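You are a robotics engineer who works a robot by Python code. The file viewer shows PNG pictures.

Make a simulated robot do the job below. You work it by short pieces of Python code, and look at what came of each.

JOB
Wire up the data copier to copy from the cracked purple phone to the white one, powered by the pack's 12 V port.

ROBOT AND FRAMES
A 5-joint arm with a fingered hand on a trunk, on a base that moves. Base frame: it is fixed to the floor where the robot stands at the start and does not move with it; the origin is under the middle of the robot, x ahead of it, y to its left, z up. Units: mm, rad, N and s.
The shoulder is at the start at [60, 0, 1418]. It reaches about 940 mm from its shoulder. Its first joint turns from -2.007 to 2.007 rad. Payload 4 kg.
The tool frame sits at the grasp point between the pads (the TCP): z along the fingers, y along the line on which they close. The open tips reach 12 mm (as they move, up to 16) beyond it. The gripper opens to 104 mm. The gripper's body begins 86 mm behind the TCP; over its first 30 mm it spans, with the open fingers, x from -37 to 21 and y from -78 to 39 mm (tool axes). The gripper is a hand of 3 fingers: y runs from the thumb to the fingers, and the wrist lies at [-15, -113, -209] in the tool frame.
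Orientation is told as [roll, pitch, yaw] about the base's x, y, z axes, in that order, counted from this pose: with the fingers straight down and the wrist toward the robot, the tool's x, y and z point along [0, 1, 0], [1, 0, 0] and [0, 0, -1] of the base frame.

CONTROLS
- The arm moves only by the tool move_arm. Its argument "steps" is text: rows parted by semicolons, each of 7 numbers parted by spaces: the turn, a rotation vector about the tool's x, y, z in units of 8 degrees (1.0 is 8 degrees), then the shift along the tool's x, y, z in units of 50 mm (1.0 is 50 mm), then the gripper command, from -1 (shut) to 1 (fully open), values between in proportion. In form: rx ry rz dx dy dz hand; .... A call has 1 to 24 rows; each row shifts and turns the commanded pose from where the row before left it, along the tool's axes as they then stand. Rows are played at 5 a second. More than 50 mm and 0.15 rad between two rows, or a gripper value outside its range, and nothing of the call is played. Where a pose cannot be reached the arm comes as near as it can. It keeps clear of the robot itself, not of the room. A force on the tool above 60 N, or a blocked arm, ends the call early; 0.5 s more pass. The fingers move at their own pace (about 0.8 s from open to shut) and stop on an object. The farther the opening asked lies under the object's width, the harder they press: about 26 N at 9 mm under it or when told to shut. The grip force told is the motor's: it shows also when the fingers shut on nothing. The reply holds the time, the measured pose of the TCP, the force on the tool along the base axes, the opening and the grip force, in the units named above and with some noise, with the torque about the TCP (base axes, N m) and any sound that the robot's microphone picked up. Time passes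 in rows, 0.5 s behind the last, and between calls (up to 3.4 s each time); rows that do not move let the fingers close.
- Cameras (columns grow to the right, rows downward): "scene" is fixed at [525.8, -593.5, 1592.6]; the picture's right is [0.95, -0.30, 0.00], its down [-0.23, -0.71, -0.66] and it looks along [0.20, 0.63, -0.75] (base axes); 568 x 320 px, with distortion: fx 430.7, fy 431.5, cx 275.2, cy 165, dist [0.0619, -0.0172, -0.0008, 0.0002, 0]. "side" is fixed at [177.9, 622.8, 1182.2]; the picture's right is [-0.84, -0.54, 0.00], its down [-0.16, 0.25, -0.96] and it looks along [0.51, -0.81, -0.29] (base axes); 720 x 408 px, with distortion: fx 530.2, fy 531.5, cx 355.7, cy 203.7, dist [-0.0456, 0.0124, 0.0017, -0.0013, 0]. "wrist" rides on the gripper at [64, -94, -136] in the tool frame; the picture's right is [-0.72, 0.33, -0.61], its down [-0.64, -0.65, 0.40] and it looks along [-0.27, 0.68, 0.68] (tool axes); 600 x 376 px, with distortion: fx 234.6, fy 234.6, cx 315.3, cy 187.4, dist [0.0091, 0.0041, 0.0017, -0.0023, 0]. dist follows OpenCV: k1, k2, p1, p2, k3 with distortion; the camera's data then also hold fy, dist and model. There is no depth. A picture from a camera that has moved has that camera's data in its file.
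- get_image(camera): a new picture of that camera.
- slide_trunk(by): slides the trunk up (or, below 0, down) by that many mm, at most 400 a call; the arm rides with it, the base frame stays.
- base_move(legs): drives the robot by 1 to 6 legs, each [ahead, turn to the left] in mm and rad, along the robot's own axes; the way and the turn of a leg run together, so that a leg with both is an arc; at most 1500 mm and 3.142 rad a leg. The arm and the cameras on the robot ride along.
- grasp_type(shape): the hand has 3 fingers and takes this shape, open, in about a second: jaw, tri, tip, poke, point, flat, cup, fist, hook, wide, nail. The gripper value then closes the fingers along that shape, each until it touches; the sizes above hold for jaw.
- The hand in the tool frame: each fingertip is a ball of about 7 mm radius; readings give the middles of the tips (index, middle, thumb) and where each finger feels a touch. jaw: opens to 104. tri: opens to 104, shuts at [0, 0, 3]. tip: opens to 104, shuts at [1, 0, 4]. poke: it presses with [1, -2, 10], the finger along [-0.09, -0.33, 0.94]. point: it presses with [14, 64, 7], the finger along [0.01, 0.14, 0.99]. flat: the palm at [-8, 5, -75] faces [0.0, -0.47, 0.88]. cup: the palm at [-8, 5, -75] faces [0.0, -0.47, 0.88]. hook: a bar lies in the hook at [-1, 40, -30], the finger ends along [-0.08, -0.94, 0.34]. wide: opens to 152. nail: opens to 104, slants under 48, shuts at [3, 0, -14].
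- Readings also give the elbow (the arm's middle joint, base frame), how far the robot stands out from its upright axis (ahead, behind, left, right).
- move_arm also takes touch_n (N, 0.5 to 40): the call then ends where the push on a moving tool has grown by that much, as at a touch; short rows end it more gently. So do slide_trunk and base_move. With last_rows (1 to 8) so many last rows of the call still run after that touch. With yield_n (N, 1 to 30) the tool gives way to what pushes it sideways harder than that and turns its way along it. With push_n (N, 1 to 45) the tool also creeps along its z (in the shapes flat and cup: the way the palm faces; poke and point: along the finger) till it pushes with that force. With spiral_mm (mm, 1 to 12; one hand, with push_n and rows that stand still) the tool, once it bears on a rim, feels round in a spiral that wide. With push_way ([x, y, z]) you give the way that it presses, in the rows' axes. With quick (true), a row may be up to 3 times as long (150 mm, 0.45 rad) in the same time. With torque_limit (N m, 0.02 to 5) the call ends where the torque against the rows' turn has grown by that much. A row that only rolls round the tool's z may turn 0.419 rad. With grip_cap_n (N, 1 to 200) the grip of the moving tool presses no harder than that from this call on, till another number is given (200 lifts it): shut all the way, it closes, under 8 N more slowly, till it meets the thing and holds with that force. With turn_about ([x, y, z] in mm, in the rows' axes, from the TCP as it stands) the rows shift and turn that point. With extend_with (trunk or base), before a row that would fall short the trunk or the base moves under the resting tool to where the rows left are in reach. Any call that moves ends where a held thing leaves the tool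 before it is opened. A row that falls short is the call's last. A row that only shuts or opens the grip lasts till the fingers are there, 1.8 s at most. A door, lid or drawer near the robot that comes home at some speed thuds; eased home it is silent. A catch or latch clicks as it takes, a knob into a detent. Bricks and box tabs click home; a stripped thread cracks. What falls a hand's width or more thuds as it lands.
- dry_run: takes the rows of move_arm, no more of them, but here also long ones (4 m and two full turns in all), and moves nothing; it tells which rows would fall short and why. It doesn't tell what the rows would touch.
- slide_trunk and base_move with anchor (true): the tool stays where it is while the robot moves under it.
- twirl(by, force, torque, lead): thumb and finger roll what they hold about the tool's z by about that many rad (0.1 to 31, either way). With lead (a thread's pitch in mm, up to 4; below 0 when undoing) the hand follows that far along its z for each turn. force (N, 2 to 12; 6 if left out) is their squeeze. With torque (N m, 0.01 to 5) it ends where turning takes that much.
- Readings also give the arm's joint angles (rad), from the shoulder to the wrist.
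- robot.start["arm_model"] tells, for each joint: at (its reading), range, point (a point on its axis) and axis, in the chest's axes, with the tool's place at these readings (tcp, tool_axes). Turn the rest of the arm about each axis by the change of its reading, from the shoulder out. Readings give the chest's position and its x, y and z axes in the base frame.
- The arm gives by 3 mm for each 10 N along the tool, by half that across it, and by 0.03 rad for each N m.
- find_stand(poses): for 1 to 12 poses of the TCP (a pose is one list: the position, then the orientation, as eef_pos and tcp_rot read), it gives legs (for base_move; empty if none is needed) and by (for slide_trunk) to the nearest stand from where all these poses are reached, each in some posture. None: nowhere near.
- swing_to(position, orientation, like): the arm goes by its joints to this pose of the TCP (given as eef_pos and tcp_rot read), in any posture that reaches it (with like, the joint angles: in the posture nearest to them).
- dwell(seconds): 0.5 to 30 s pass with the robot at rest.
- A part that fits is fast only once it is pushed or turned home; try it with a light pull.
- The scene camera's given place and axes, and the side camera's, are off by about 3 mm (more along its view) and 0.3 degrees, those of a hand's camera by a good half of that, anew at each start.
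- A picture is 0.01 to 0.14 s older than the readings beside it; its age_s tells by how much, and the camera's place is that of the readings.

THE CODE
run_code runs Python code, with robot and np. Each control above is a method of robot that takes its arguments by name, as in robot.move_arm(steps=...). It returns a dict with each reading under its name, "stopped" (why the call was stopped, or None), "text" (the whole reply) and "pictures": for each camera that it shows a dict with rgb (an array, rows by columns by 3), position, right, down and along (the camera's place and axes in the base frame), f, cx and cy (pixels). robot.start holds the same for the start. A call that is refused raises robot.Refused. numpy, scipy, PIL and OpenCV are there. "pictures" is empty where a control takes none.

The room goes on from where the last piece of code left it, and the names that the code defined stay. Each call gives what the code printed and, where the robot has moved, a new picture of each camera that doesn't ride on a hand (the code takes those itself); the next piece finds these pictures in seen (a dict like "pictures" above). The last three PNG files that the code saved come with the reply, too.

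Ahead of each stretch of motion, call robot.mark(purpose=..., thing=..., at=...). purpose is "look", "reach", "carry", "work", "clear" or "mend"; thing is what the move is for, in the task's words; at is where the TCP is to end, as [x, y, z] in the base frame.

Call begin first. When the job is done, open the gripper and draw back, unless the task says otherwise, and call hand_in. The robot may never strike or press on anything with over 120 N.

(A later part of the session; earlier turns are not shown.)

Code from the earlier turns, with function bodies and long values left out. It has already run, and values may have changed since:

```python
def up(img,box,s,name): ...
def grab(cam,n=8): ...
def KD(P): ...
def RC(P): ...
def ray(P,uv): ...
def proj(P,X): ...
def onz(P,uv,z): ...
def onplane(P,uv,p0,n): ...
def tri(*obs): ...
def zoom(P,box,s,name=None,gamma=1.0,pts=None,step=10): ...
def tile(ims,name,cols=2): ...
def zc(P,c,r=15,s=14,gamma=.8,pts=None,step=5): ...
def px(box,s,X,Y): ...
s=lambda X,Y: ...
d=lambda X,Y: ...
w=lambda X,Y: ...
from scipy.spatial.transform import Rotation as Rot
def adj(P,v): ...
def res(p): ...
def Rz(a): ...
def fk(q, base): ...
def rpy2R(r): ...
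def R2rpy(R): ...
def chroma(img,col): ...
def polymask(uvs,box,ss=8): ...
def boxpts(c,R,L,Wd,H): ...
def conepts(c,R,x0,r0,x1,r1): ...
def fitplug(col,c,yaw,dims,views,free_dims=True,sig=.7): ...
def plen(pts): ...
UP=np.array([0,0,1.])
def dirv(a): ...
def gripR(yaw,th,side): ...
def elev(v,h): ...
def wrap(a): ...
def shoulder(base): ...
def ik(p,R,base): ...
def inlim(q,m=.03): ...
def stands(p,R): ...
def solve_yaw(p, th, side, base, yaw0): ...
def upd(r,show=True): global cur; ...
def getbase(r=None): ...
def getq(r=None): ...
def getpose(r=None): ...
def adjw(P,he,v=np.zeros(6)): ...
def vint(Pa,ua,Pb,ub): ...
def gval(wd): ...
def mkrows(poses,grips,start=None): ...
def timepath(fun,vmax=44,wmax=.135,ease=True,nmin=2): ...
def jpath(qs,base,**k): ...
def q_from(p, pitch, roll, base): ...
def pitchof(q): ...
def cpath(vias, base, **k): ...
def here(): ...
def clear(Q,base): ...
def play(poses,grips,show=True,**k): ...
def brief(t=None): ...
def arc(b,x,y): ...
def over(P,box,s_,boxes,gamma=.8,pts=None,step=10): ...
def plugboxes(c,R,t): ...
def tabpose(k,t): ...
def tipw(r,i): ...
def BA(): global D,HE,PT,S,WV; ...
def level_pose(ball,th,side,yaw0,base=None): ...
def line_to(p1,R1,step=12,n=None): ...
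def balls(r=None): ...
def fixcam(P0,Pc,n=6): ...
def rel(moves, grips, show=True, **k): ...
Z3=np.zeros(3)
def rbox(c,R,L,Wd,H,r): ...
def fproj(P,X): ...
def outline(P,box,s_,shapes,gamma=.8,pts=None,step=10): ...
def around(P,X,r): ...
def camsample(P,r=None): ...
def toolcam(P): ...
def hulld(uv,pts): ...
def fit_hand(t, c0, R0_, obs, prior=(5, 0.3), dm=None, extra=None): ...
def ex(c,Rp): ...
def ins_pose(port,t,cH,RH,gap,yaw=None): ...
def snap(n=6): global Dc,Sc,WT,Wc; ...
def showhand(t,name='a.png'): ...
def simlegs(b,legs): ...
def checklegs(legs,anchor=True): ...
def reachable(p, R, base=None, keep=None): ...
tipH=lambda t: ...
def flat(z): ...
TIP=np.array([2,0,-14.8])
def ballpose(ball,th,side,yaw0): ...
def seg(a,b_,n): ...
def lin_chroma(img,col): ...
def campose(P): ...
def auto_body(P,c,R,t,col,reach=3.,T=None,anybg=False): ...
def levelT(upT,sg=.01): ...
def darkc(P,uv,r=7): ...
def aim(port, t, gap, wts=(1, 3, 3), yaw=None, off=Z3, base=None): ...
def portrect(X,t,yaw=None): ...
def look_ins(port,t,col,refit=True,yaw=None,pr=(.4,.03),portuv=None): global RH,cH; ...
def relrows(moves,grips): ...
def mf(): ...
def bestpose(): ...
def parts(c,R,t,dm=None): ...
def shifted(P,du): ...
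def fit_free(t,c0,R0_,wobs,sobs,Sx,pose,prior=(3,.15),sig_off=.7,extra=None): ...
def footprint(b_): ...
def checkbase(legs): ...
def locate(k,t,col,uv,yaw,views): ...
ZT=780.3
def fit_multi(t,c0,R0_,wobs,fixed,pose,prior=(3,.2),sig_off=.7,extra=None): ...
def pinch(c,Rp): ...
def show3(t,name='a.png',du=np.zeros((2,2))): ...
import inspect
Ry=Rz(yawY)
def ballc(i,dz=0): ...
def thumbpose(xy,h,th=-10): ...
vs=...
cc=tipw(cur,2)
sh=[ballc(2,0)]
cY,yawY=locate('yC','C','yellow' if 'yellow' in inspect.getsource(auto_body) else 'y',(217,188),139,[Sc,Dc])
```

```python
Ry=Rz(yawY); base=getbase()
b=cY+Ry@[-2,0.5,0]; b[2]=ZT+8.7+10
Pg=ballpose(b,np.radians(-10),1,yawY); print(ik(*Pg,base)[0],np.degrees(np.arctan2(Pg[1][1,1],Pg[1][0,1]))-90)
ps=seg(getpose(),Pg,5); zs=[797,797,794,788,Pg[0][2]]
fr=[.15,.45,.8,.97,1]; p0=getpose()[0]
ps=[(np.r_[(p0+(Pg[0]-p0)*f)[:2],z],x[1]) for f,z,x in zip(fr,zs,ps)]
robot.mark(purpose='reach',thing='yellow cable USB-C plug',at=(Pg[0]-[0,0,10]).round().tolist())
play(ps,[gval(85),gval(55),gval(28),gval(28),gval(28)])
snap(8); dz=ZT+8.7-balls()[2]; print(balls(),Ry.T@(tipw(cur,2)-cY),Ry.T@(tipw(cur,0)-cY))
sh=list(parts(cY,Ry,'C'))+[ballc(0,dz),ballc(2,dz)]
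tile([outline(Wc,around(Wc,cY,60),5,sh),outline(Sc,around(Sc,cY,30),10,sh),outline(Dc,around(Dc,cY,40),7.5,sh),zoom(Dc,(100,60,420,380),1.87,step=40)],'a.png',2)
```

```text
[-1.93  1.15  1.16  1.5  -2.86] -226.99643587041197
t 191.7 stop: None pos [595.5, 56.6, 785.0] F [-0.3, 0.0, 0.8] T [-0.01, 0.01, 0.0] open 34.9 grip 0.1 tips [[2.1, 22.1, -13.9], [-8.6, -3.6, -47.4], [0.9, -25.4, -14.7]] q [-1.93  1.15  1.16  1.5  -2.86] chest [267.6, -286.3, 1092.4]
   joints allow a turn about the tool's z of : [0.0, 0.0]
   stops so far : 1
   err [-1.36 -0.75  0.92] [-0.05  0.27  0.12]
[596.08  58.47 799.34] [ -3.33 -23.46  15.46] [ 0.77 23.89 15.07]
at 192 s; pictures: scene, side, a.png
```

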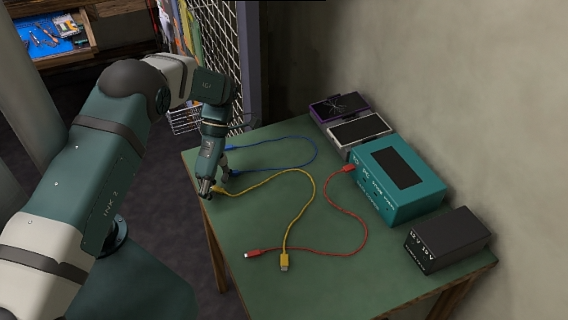

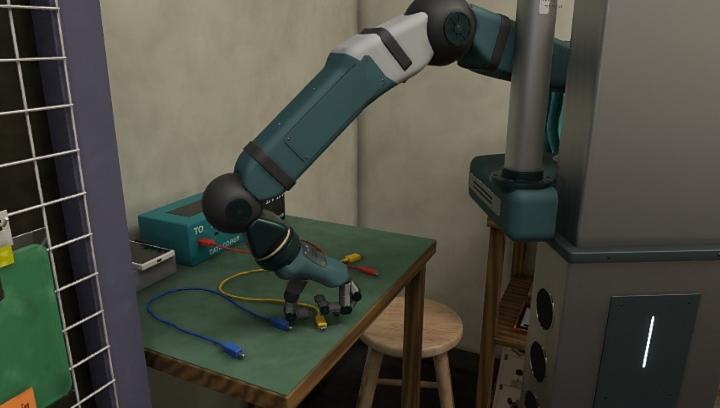

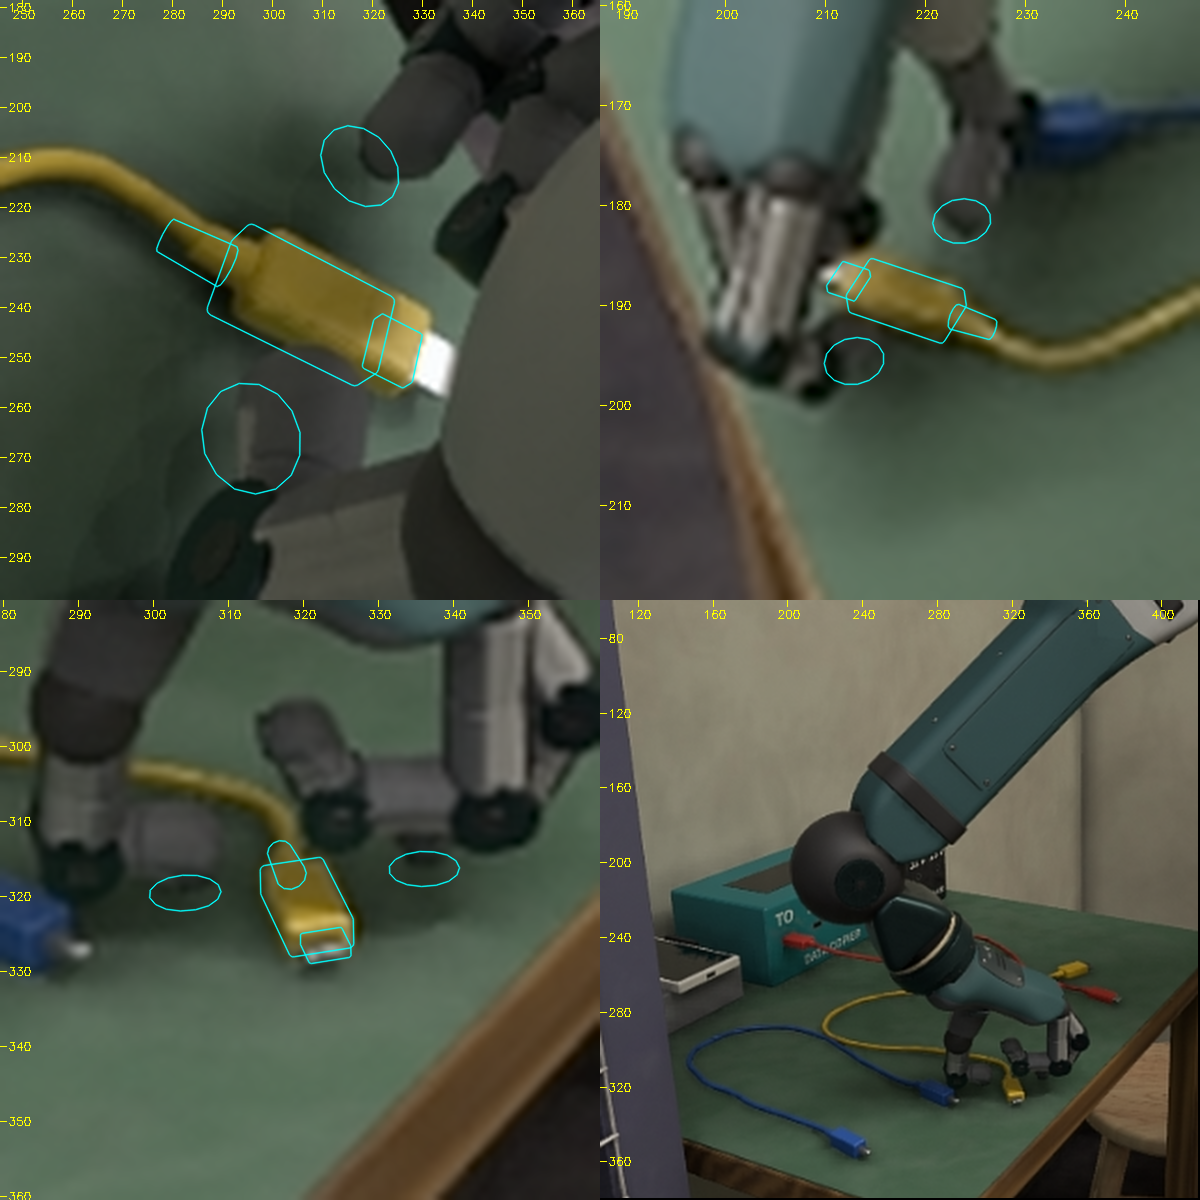

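```python
snap(8); pc,Rc=campose(Wc); print(pc,getpose()[0],np.degrees(Rot.from_matrix(Rc@getpose()[1].T).as_rotvec()))
c2,y2=locate('yC','C','y',(217,188),139,[Sc,Dc,Wc])
```

```text
[594.76  57.17 784.57] [595.5  56.6 785. ] [0.18 0.03 0.1 ]
fit [-2.06 -0.52  0.69] [ 0.02 -0.07  0.22] sd [0.14 0.11 0.13] [0.17 0.17 0.61] rms 1.53
fit [-0.5   0.23  0.08] [ 0.01 -0.04 -0.65] sd [0.14 0.1  0.13] [0.17 0.17 0.64] rms 1.68
fit [-0.07  0.09 -0.01] [ 0.   -0.   -0.28] sd [0.14 0.1  0.13] [0.17 0.17 0.65] rms 1.65
yC [590.9   62.   784.56] 138.29605859724614 [10, 20, 43]
at 192 s; pictures: a.png
```

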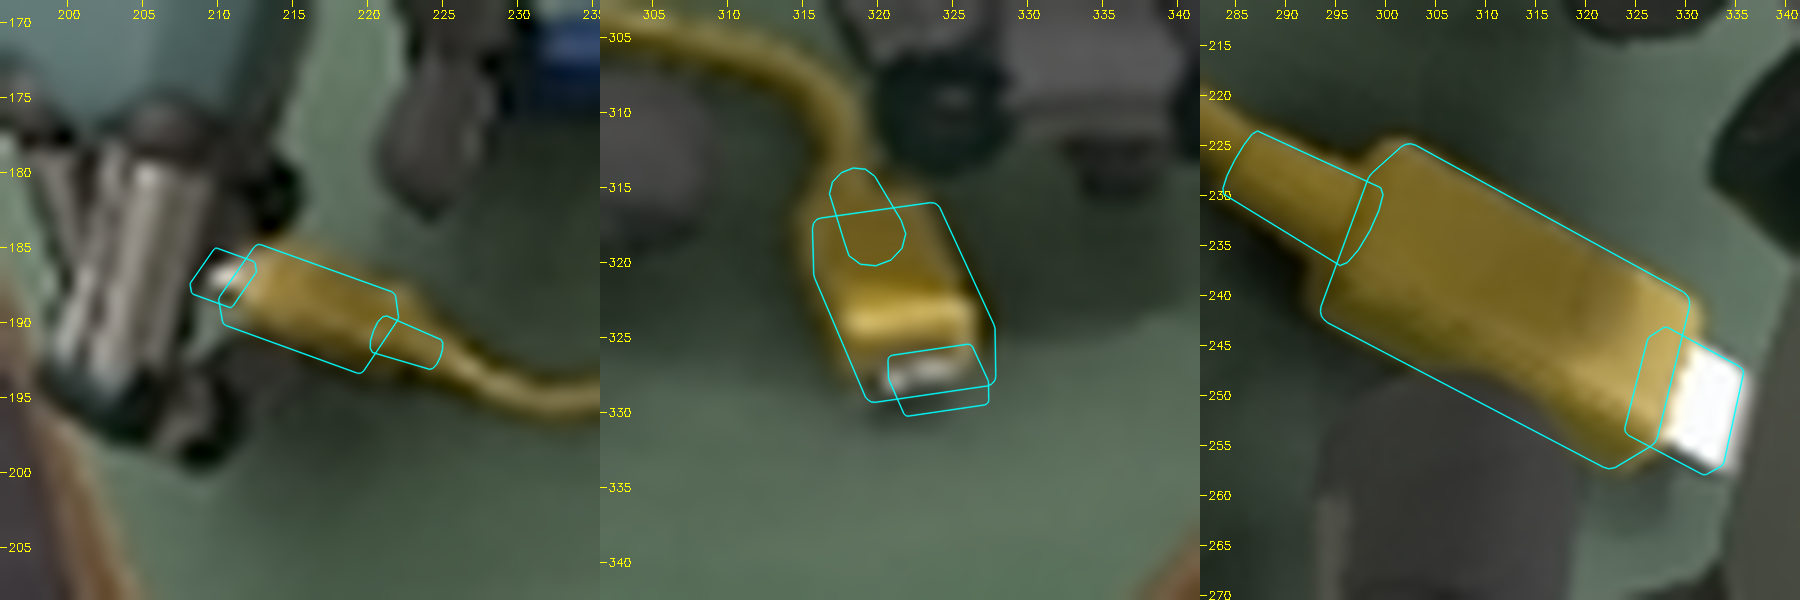

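```python
cY,yawY=c2,y2; Ry=Rz(yawY)
b=cY+Ry@[-2,4,0]; b[2]=ZT+8.7+7
P1=ballpose(b,np.radians(-10),1,yawY); P2=(P1[0]-[0,0,4],P1[1])
play([P1,P1,P2],gval(26),show=False)
rel([Z3]*4,gval(26),push_n=3,push_way=-UP)
snap(8); print(balls(),Ry.T@(tipw(cur,2)-cY),Ry.T@(tipw(cur,0)-cY))
def look4(c,sh=()):
    tile([outline(Wc,around(Wc,c,60),5,sh),outline(Sc,around(Sc,c,30),10,sh),outline(Dc,around(Dc,c,40),7.5,sh),zoom(Sc,(180,85,420,320),2.5,step=40)],'a.png',2)
look4(cY,parts(cY,Ry,'C'))
```

```text
t 193.9 stop: None pos [590.3, 59.2, 772.5] F [-0.5, 0.2, 1.6] T [0.03, -0.05, 0.0] open 25.9 grip 0.0 tips [[2.0, 19.9, -13.8], [-8.6, -3.6, -47.4], [2.4, -19.8, -15.1]] q [-1.94  1.16  1.17  1.48 -2.86] chest [267.6, -286.3, 1092.5]
   mean force : [-0.04, -0.2, -0.09]
   touch : [None, None, [-2.4, -22.6, -7.2]]
   joints allow a turn about the tool's z of : [0.0, 0.0]
   stops so far : 1
[590.06  59.44 787.11] [ -2.73 -17.32   3.17] [ 0.58 22.25  1.94]
at 194 s; pictures: scene, side, a.png
```

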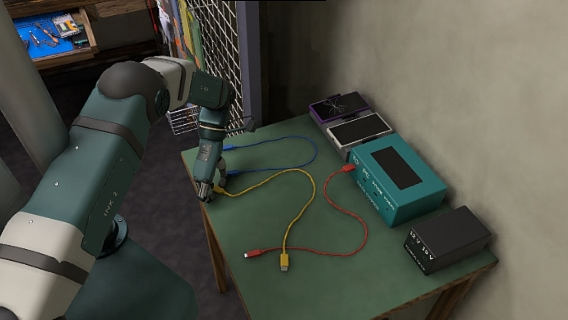

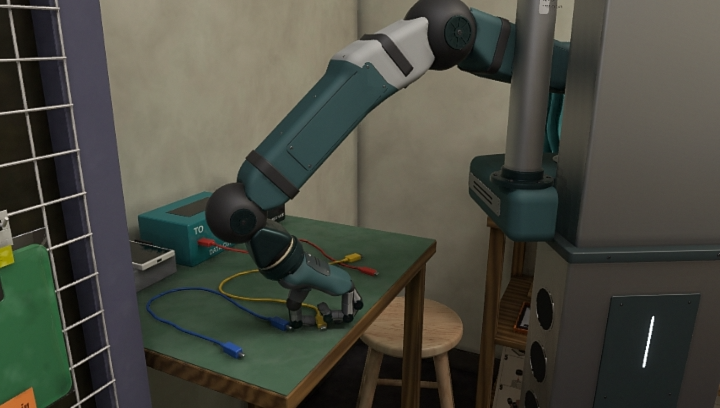

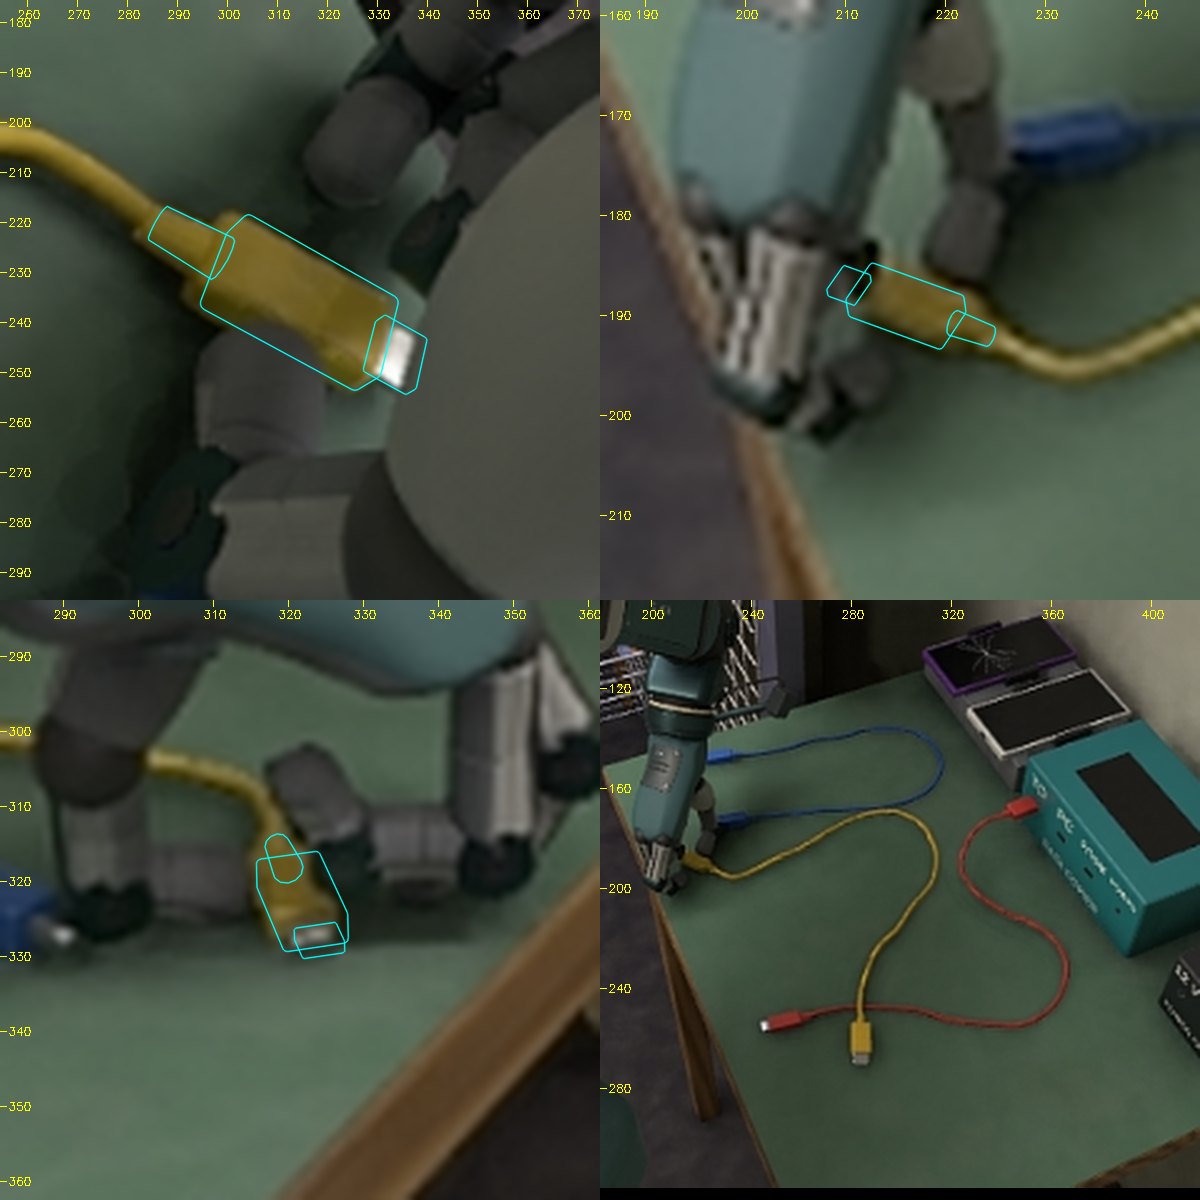

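```python
rel([Z3]*6,-1,push_n=3,push_way=-UP,grip_cap_n=6)
snap(8); print(balls(),Ry.T@(tipw(cur,2)-cY),Ry.T@(tipw(cur,0)-cY))
look4(cY)
```

```text
t 196.0 stop: None pos [590.4, 59.3, 772.0] F [0.2, 1.2, 2.9] T [-0.02, 0.0, -0.01] open 9.2 grip 6.8 tips [[4.6, 11.7, -13.5], [-8.8, -3.5, -56.3], [3.5, -13.7, -16.0]] q [-1.94  1.16  1.16  1.48 -2.86] chest [267.6, -286.2, 1092.4]
   mean force : [-0.1, 0.75, 1.91]
   touch : [[0.5, 6.6, -11.8], None, [3.3, -8.6, -13.0]]
   joints allow a turn about the tool's z of : [0.0, 0.0]
   stops so far : 1
[592.17  59.01 787.22] [ -3.19 -11.34   3.74] [-2.68 14.11  1.59]
at 196 s; pictures: scene, side, a.png
```

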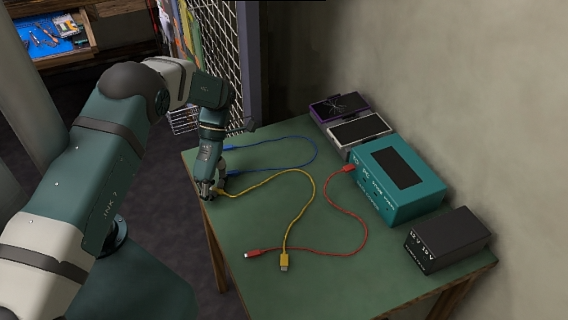

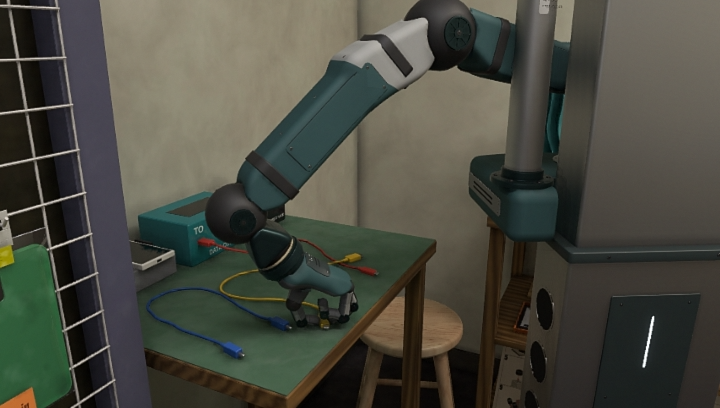

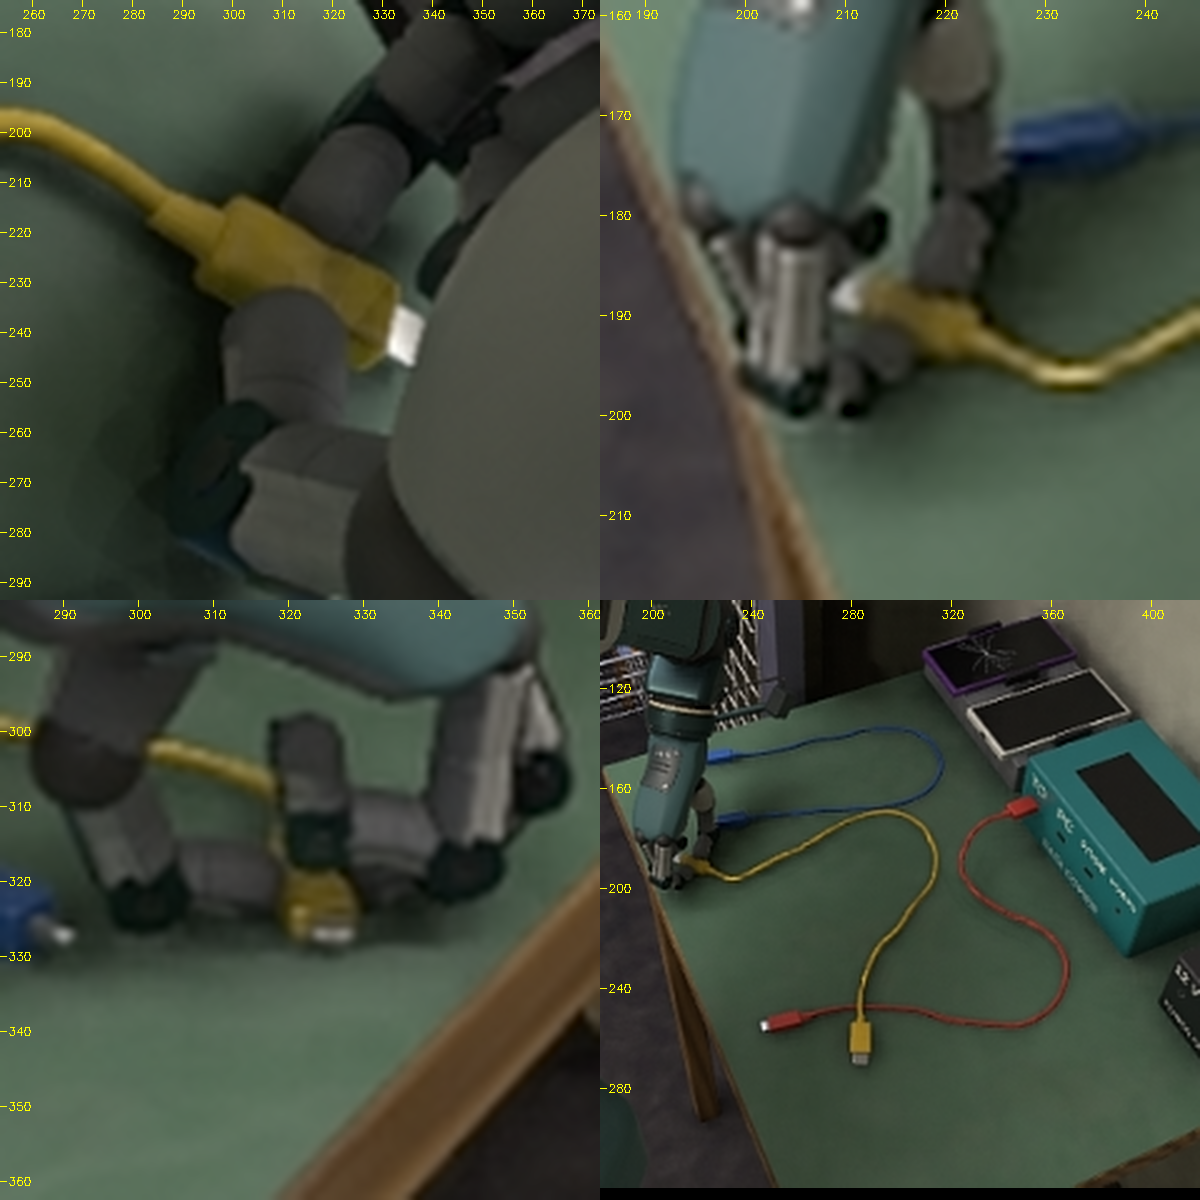

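```python
robot.mark(purpose='carry',thing='yellow cable USB-C plug',at=[800,140,790])
rel([[0,0,3],[0,0,5],[0,0,7]],-1,grip_cap_n=9)
snap(8); look4(balls())
base=getbase()
for uv in [(234,147),(265,144),(290,137),(305,138),(316,150),(310,162),(290,167),(265,170),(237,172)]: print(uv,onz(Sc,uv,ZT+2).round())
for th in (10,15,20,50):
    p,R=ballpose([798,140,ZT+24],np.radians(th),1,-.3); q,e=ik(p,R,base); print(th,p,q,np.degrees(np.arctan2(R[1,1],R[0,1]))-90,pitchof(q),clear([q],base))
```

```text
t 197.0 stop: None pos [589.7, 57.3, 786.7] F [0.3, 0.4, -0.1] T [-0.02, -0.01, -0.01] open 8.1 grip 9.2 tips [[3.1, 10.0, -12.3], [-8.9, -1.8, -58.9], [3.3, -14.2, -15.4]] q [-1.94  1.13  1.19  1.49 -2.86] chest [267.8, -286.2, 1092.4]
   touch : [[0.8, 6.0, -10.7], None, [2.5, -8.5, -12.8]]
   joints allow a turn about the tool's z of : [0.0, 0.0]
   stops so far : 1
(234, 147) [667. 187. 782.]
(265, 144) [747. 172. 782.]
(290, 137) [818. 177. 782.]
(305, 138) [855. 161. 782.]
(316, 150) [867. 111. 782.]
(310, 162) [837.  76. 782.]
(290, 167) [783.  76. 782.]
(265, 170) [720.  86. 782.]
(237, 172) [652. 101. 782.]
10 [801.76 137.46 790.07] [-1.7   1.02  1.4   0.06 -0.28] -33.97300791762071 -0.9051701678997954 (97, 'lim', array([0.25, 1.33, 1.17, 1.95, 2.72]))
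15 [803.1  137.33 790.52] [-1.71  1.01  1.41  0.02 -0.42] -27.65032238240468 -0.8811210932661946 (97, 'lim', array([0.24, 1.33, 1.15, 1.98, 2.58]))
20 [804.44 137.41 791.08] [-1.72  1.01  1.44 -0.03 -0.54] -21.86637496060014 -0.8488242726472093 (98, 'lim', array([0.24, 1.32, 1.13, 1.98, 2.46]))
50 [810.62 140.13 796.32] [-1.74  1.02  1.63 -0.54 -1.1 ] 0.5997793535287741 -0.5391322197664042 (98, 'lim', array([0.21, 1.34, 0.93, 1.46, 1.9 ]))
at 197 s; pictures: scene, side, a.png
```

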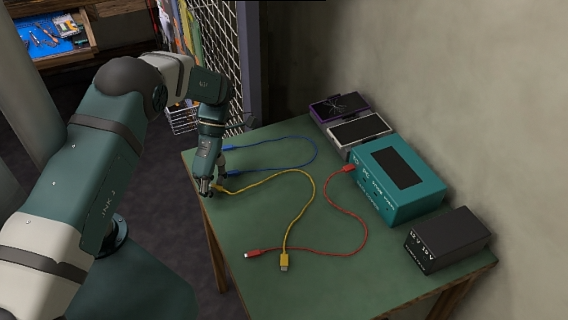

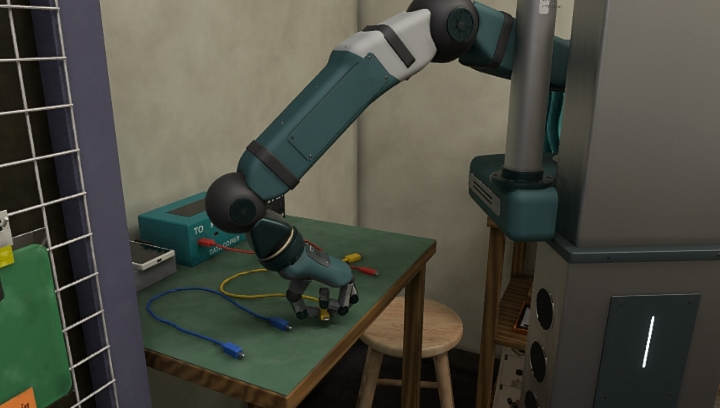

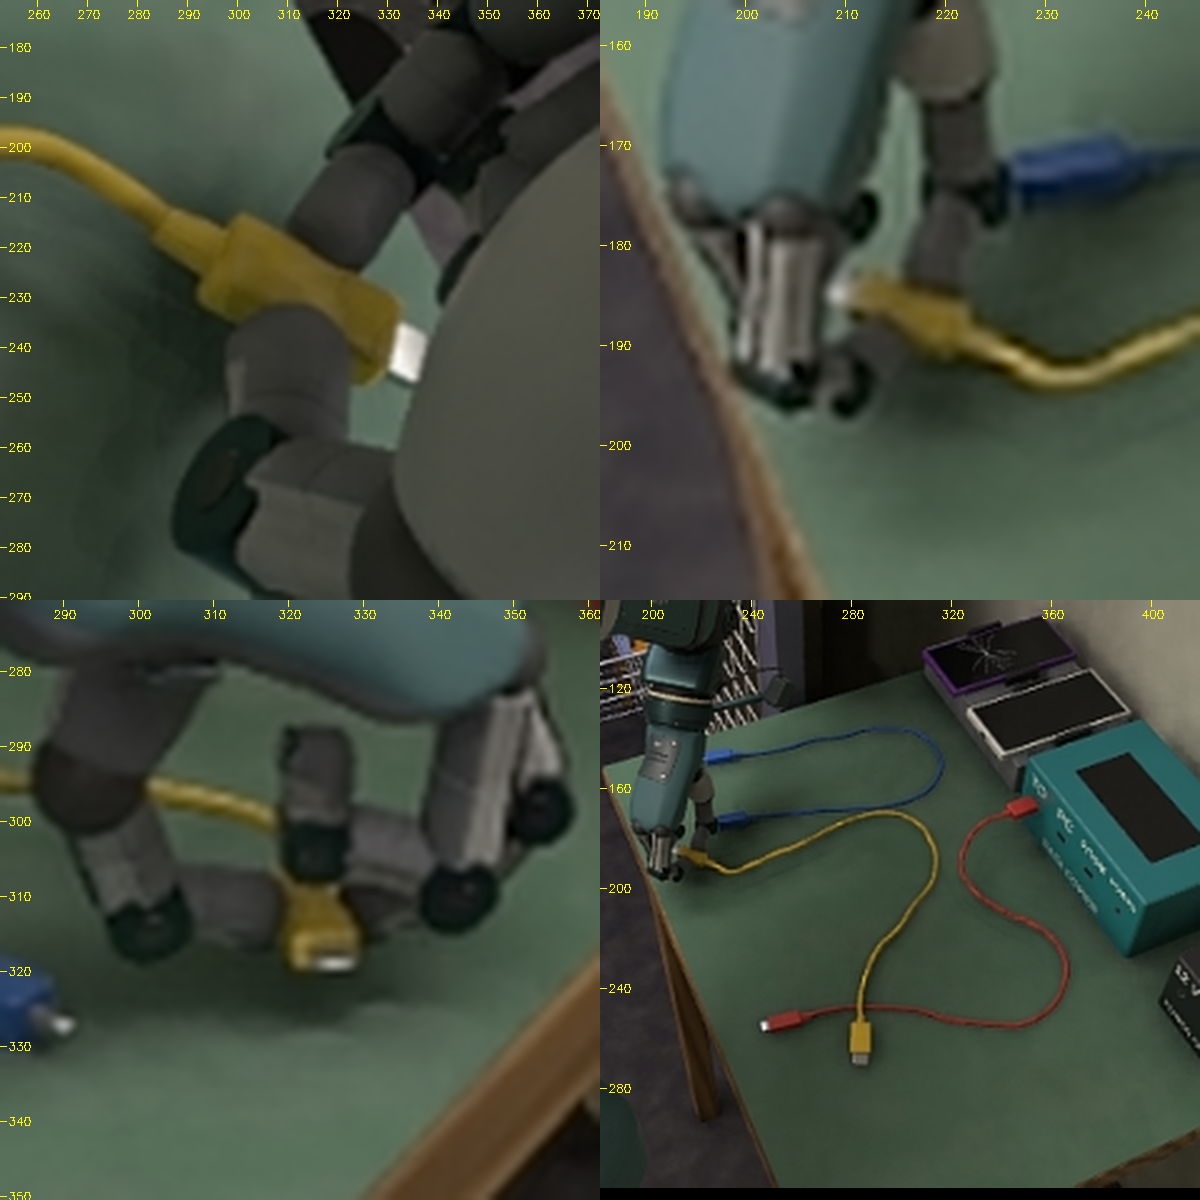

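```python
def via_ball(b,pitch,roll,base):
    p=np.array(b,float)
    for i in range(4):
        R=fk(q_from(p,pitch,roll,base),base)[1]; p=np.array(b,float)-R@TIP
    return (p,pitch,roll)
cH=np.array([2.,-1.2,-11]); RH=gripR(0,np.radians(-10),1).T
def pathinfo(poses):
    for p,R in poses:
        low=min((p+R@x)[2]-8 for x in ([3,32,-14],[3,45,-14],[3,-35,-14],[3,0,-13],[-9,35,-30],[-9,10,-30]))-ZT
        print((p+R@TIP).round(),np.degrees(Rot.from_matrix(R@RH).as_euler('ZYX')).round(),'low',round(low),'cam',round((p+R@[64,-94,-136])[2]-ZT))
h=here()
pe_,Re_=ballpose([800,126,ZT+28],np.radians(10),1,-.3); qe,_=ik(pe_,Re_,base)
vias=[h,via_ball([597,75,ZT+48],-1.9,-2.55,base),via_ball([630,108,ZT+62],-1.5,-1.7,base),via_ball([715,128,ZT+55],-1.12,-.75,base),(pe_,pitchof(qe),qe[4])]
poses,Q=cpath(vias,base,vmax=25,wmax=.13); print(len(poses),clear(Q,base)); pathinfo(poses)
```

```text
26 (84, 'lim', array([-0.01,  1.14,  1.01,  0.59,  0.19]))
[590.  61. 807.] [132.   1.  -4.] low 15 cam 163
[592.  65. 816.] [128.   1. -10.] low 19 cam 181
[594.  70. 823.] [124.   1. -16.] low 22 cam 195
[597.  75. 828.] [119.   1. -21.] low 23 cam 204
[600.  80. 832.] [113.   0. -25.] low 24 cam 209
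[604.  85. 835.] [107.  -1. -29.] low 24 cam 213
[608.  90. 837.] [100.  -2. -32.] low 24 cam 215
[612.  94. 839.] [ 94.  -4. -34.] low 25 cam 216
[616.  99. 841.] [ 87.  -6. -36.] low 25 cam 216
[621. 103. 842.] [ 80.  -8. -37.] low 26 cam 215
[627. 106. 842.] [ 74. -10. -38.] low 26 cam 212
[633. 109. 842.] [ 67. -13. -38.] low 26 cam 209
[640. 113. 842.] [ 60. -16. -38.] low 26 cam 205
[647. 116. 842.] [ 53. -18. -37.] low 27 cam 201
[656. 118. 841.] [ 46. -21. -36.] low 27 cam 197
[665. 121. 840.] [ 39. -23. -34.] low 28 cam 193
[674. 124. 840.] [ 31. -24. -31.] low 29 cam 189
[684. 126. 839.] [ 23. -26. -28.] low 30 cam 185
[695. 127. 837.] [ 15. -26. -25.] low 31 cam 181
[707. 128. 836.] [  7. -27. -21.] low 32 cam 176
[720. 128. 835.] [ -1. -27. -17.] low 33 cam 172
[735. 128. 831.] [ -9. -26. -13.] low 33 cam 166
[752. 127. 826.] [-17. -25.  -9.] low 31 cam 159
[770. 127. 820.] [-25. -23.  -5.] low 27 cam 151
[791. 126. 812.] [-32. -21.  -1.] low 22 cam 141
[800. 126. 808.] [-35. -20.   0.] low 18 cam 137
at 197 s; pictures: none, as the robot has not moved
```

```python
poses,Q=cpath(vias,base,vmax=30,wmax=.142); print(len(poses))
play(poses,-1,grip_cap_n=10)
snap(8); look4(balls())
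```

```text
24
t 198.6 stop: None pos [606.1, 81.1, 818.1] F [0.5, 0.5, -0.5] T [0.02, -0.01, -0.01] open 7.4 grip 9.7 tips [[2.8, 9.7, -13.0], [-8.9, -1.8, -58.9], [3.3, -14.2, -15.4]] q [-1.96  0.88  1.49  1.02 -2.44] chest [267.6, -286.3, 1092.4]
   touch : [[1.1, 5.3, -11.4], None, [2.6, -8.5, -11.6]]
   out of reach, approached as far as the arm can : row 5 (row 5: the arm would meet the robot's body; short by 3.0 mm and 0.052 rad)
   joints allow a turn about the tool's z of : [0.0, 0.0]
   stops so far : 1
   err [-197.62  -42.3    24.03] [-41.96  -0.35 138.49]
at 199 s; pictures: scene, side, a.png
```

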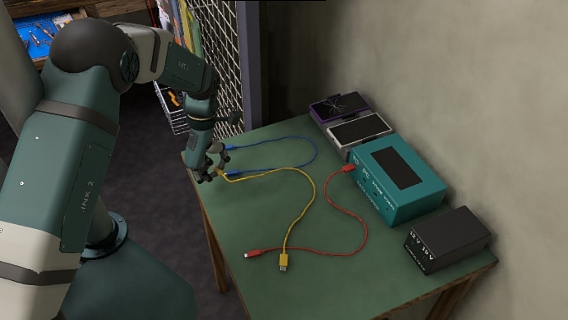

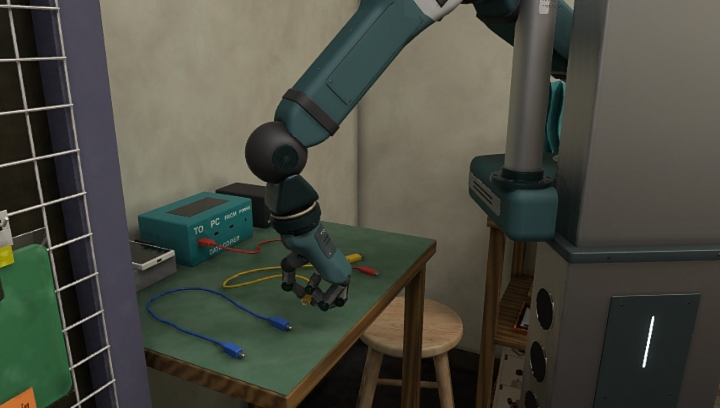

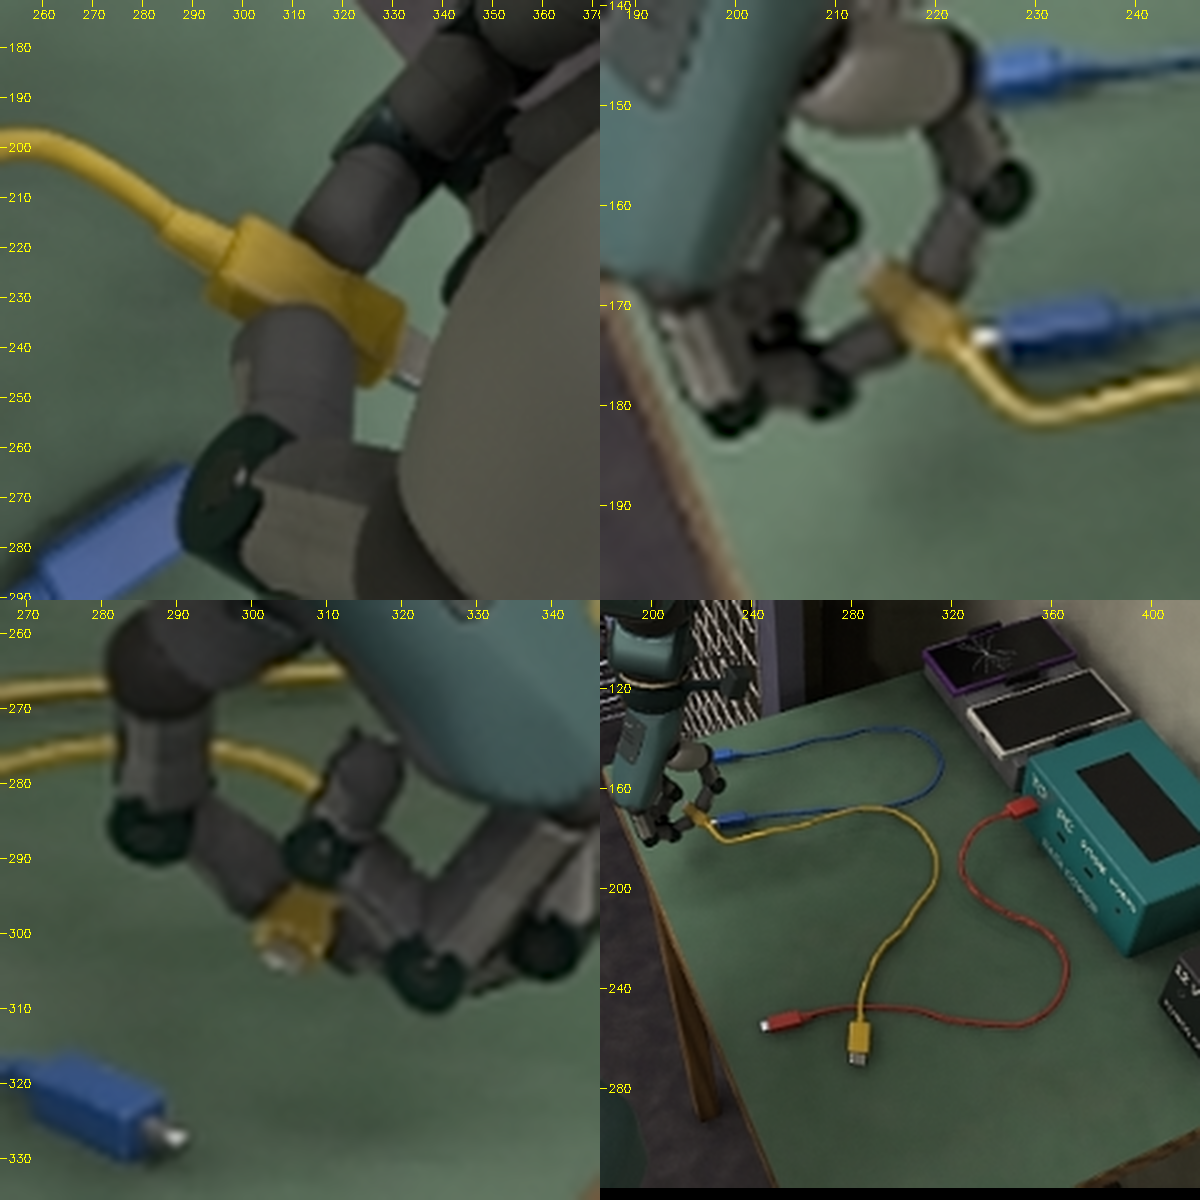

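```python
def dry(poses,g=-1):
    rows=mkrows(poses,[g]*len(poses)); assert len(rows)<=24
    t=robot.dry_run(steps='; '.join(rows))['text']; ok=t.startswith('every row is in reach'); print(t[:300] if not ok else 'dry ok'); return ok
base=getbase(); h=here()
vias=[h,via_ball([650,92,ZT+62],-1.5,-1.7,base),via_ball([722,118,ZT+55],-1.12,-.75,base),(pe_,pitchof(qe),qe[4])]
poses,Q=cpath(vias,base,vmax=30,wmax=.14); print(len(poses),Q[:,0],Q[:,1])
if dry(poses):
    play(poses,-1)
    snap(8); look4(balls())
```

```text
20 [-1.95 -1.95 -1.94 -1.92 -1.91 -1.9  -1.89 -1.88 -1.87 -1.86 -1.84 -1.83 -1.82 -1.8  -1.79 -1.77 -1.75 -1.72 -1.7  -1.69] [0.87 0.85 0.84 0.84 0.83 0.83 0.82 0.82 0.83 0.83 0.83 0.84 0.84 0.85 0.86 0.87 0.89 0.93 0.97 0.99]
would fall short: row 1, 2, 3, 4, 7, 10, 13, 15, 17, 19 (row 1: the arm would meet the robot's body; short by 5.0 mm and 0.07 rad; another posture of the arm reaches the last pose; with extend_with the robot looks for a place from which the rows are in reach)
fingertips at the last pose, as now bent
at 199 s; pictures: scene, side
```

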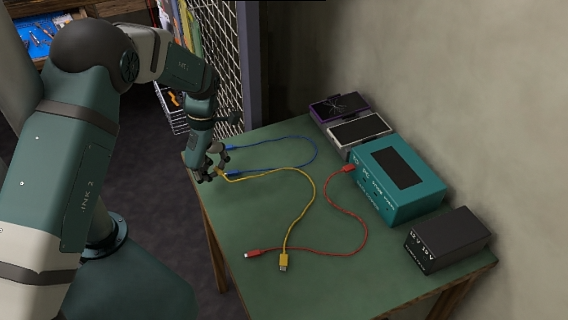

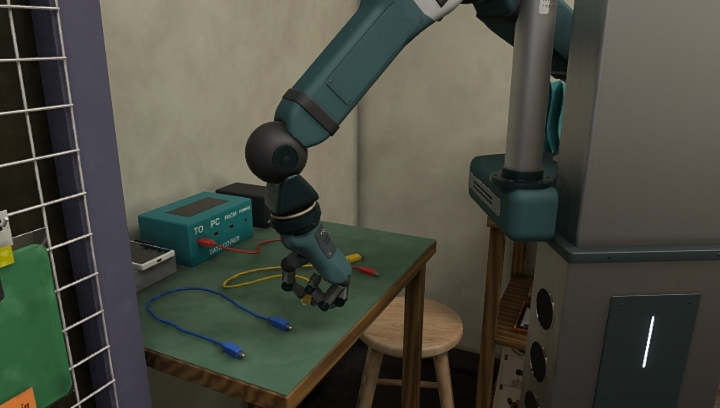

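```python
print(robot.dry_run(steps='0 0 0 0 0 0 -1')['text'][:400])
print(tipw(cur,0),tipw(cur,2),getq(),ik(*getpose(),base))
for v1 in [([640,70,ZT+54],-1.8,-2.35),([650,70,ZT+54],-1.75,-2.2),([660,80,ZT+56],-1.7,-2.1)]:
    vias=[h,via_ball(*v1,base),via_ball([690,95,ZT+62],-1.45,-1.6,base),via_ball([740,118,ZT+55],-1.12,-.75,base),(pe_,pitchof(qe),qe[4])]
    poses,Q=cpath(vias,base,vmax=30,wmax=.14); print(len(poses),Q[:,0],Q[:,1]); dry(poses)
```

```text
every row is in reach
fingertips at the last pose, as now bent (base frame): [[593.0, 75.0, 825.0], [578.0, 91.0, 870.0], [612.0, 84.0, 838.0]]
[592.94  75.08 825.95] [611.89  83.01 838.41] [-1.96  0.88  1.49  1.02 -2.44] (array([-1.96,  0.88,  1.5 ,  1.02, -2.44]), np.float64(0.0006062360526229863))
20 [-1.93 -1.88 -1.87 -1.86 -1.86 -1.85 -1.85 -1.84 -1.83 -1.82 -1.81 -1.8  -1.79 -1.78 -1.77 -1.75 -1.74 -1.72 -1.7  -1.69] [0.89 0.91 0.91 0.9  0.89 0.88 0.88 0.87 0.87 0.87 0.87 0.87 0.88 0.88 0.88 0.89 0.91 0.94 0.97 0.99]
dry ok
20 [-1.93 -1.89 -1.87 -1.86 -1.85 -1.85 -1.84 -1.84 -1.83 -1.82 -1.81 -1.8  -1.79 -1.78 -1.77 -1.75 -1.74 -1.72 -1.7  -1.69] [0.89 0.9  0.9  0.9  0.89 0.88 0.88 0.87 0.87 0.87 0.87 0.87 0.88 0.88 0.88 0.89 0.91 0.94 0.97 0.99]
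dry ok
20 [-1.94 -1.9  -1.88 -1.87 -1.86 -1.85 -1.84 -1.84 -1.83 -1.82 -1.81 -1.8  -1.79 -1.78 -1.77 -1.75 -1.74 -1.72 -1.7  -1.69] [0.89 0.91 0.91 0.91 0.9  0.89 0.88 0.87 0.87 0.87 0.87 0.87 0.88 0.88 0.88 0.89 0.91 0.94 0.97 0.99]
dry ok
at 199 s; pictures: scene, side
```

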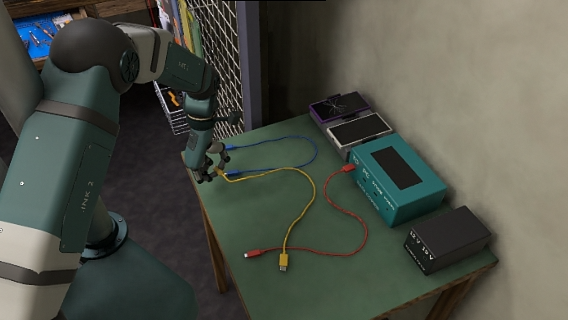

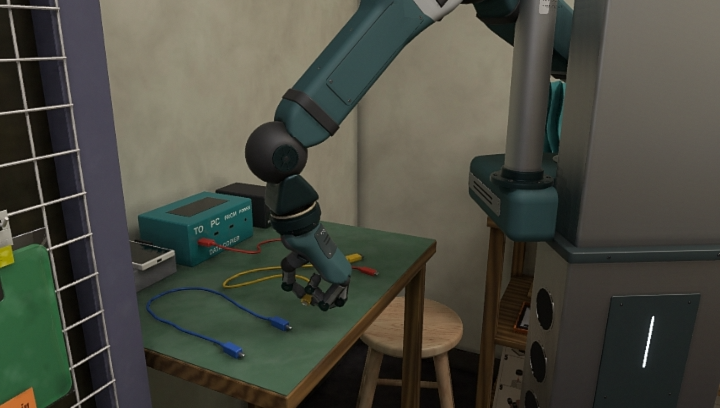

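```python
play(poses,-1)
snap(8); look4(balls())
```

```text
t 203.1 stop: None pos [803.4, 123.7, 793.0] F [0.4, 0.7, -0.1] T [0.01, -0.02, 0.02] open 7.3 grip 10.3 tips [[2.8, 9.7, -13.0], [-8.9, -1.8, -58.9], [3.3, -14.2, -15.4]] q [-1.69  0.99  1.43  0.05 -0.29] chest [267.8, -286.3, 1092.4]
   touch : [[1.0, 4.8, -11.8], None, [1.9, -7.8, -12.4]]
   joints allow a turn about the tool's z of : [0.0, 0.0]
   stops so far : 1
   err [-0.32  0.3  -1.07] [-0.08  0.09 -0.1 ]
at 203 s; pictures: scene, side, a.png
```

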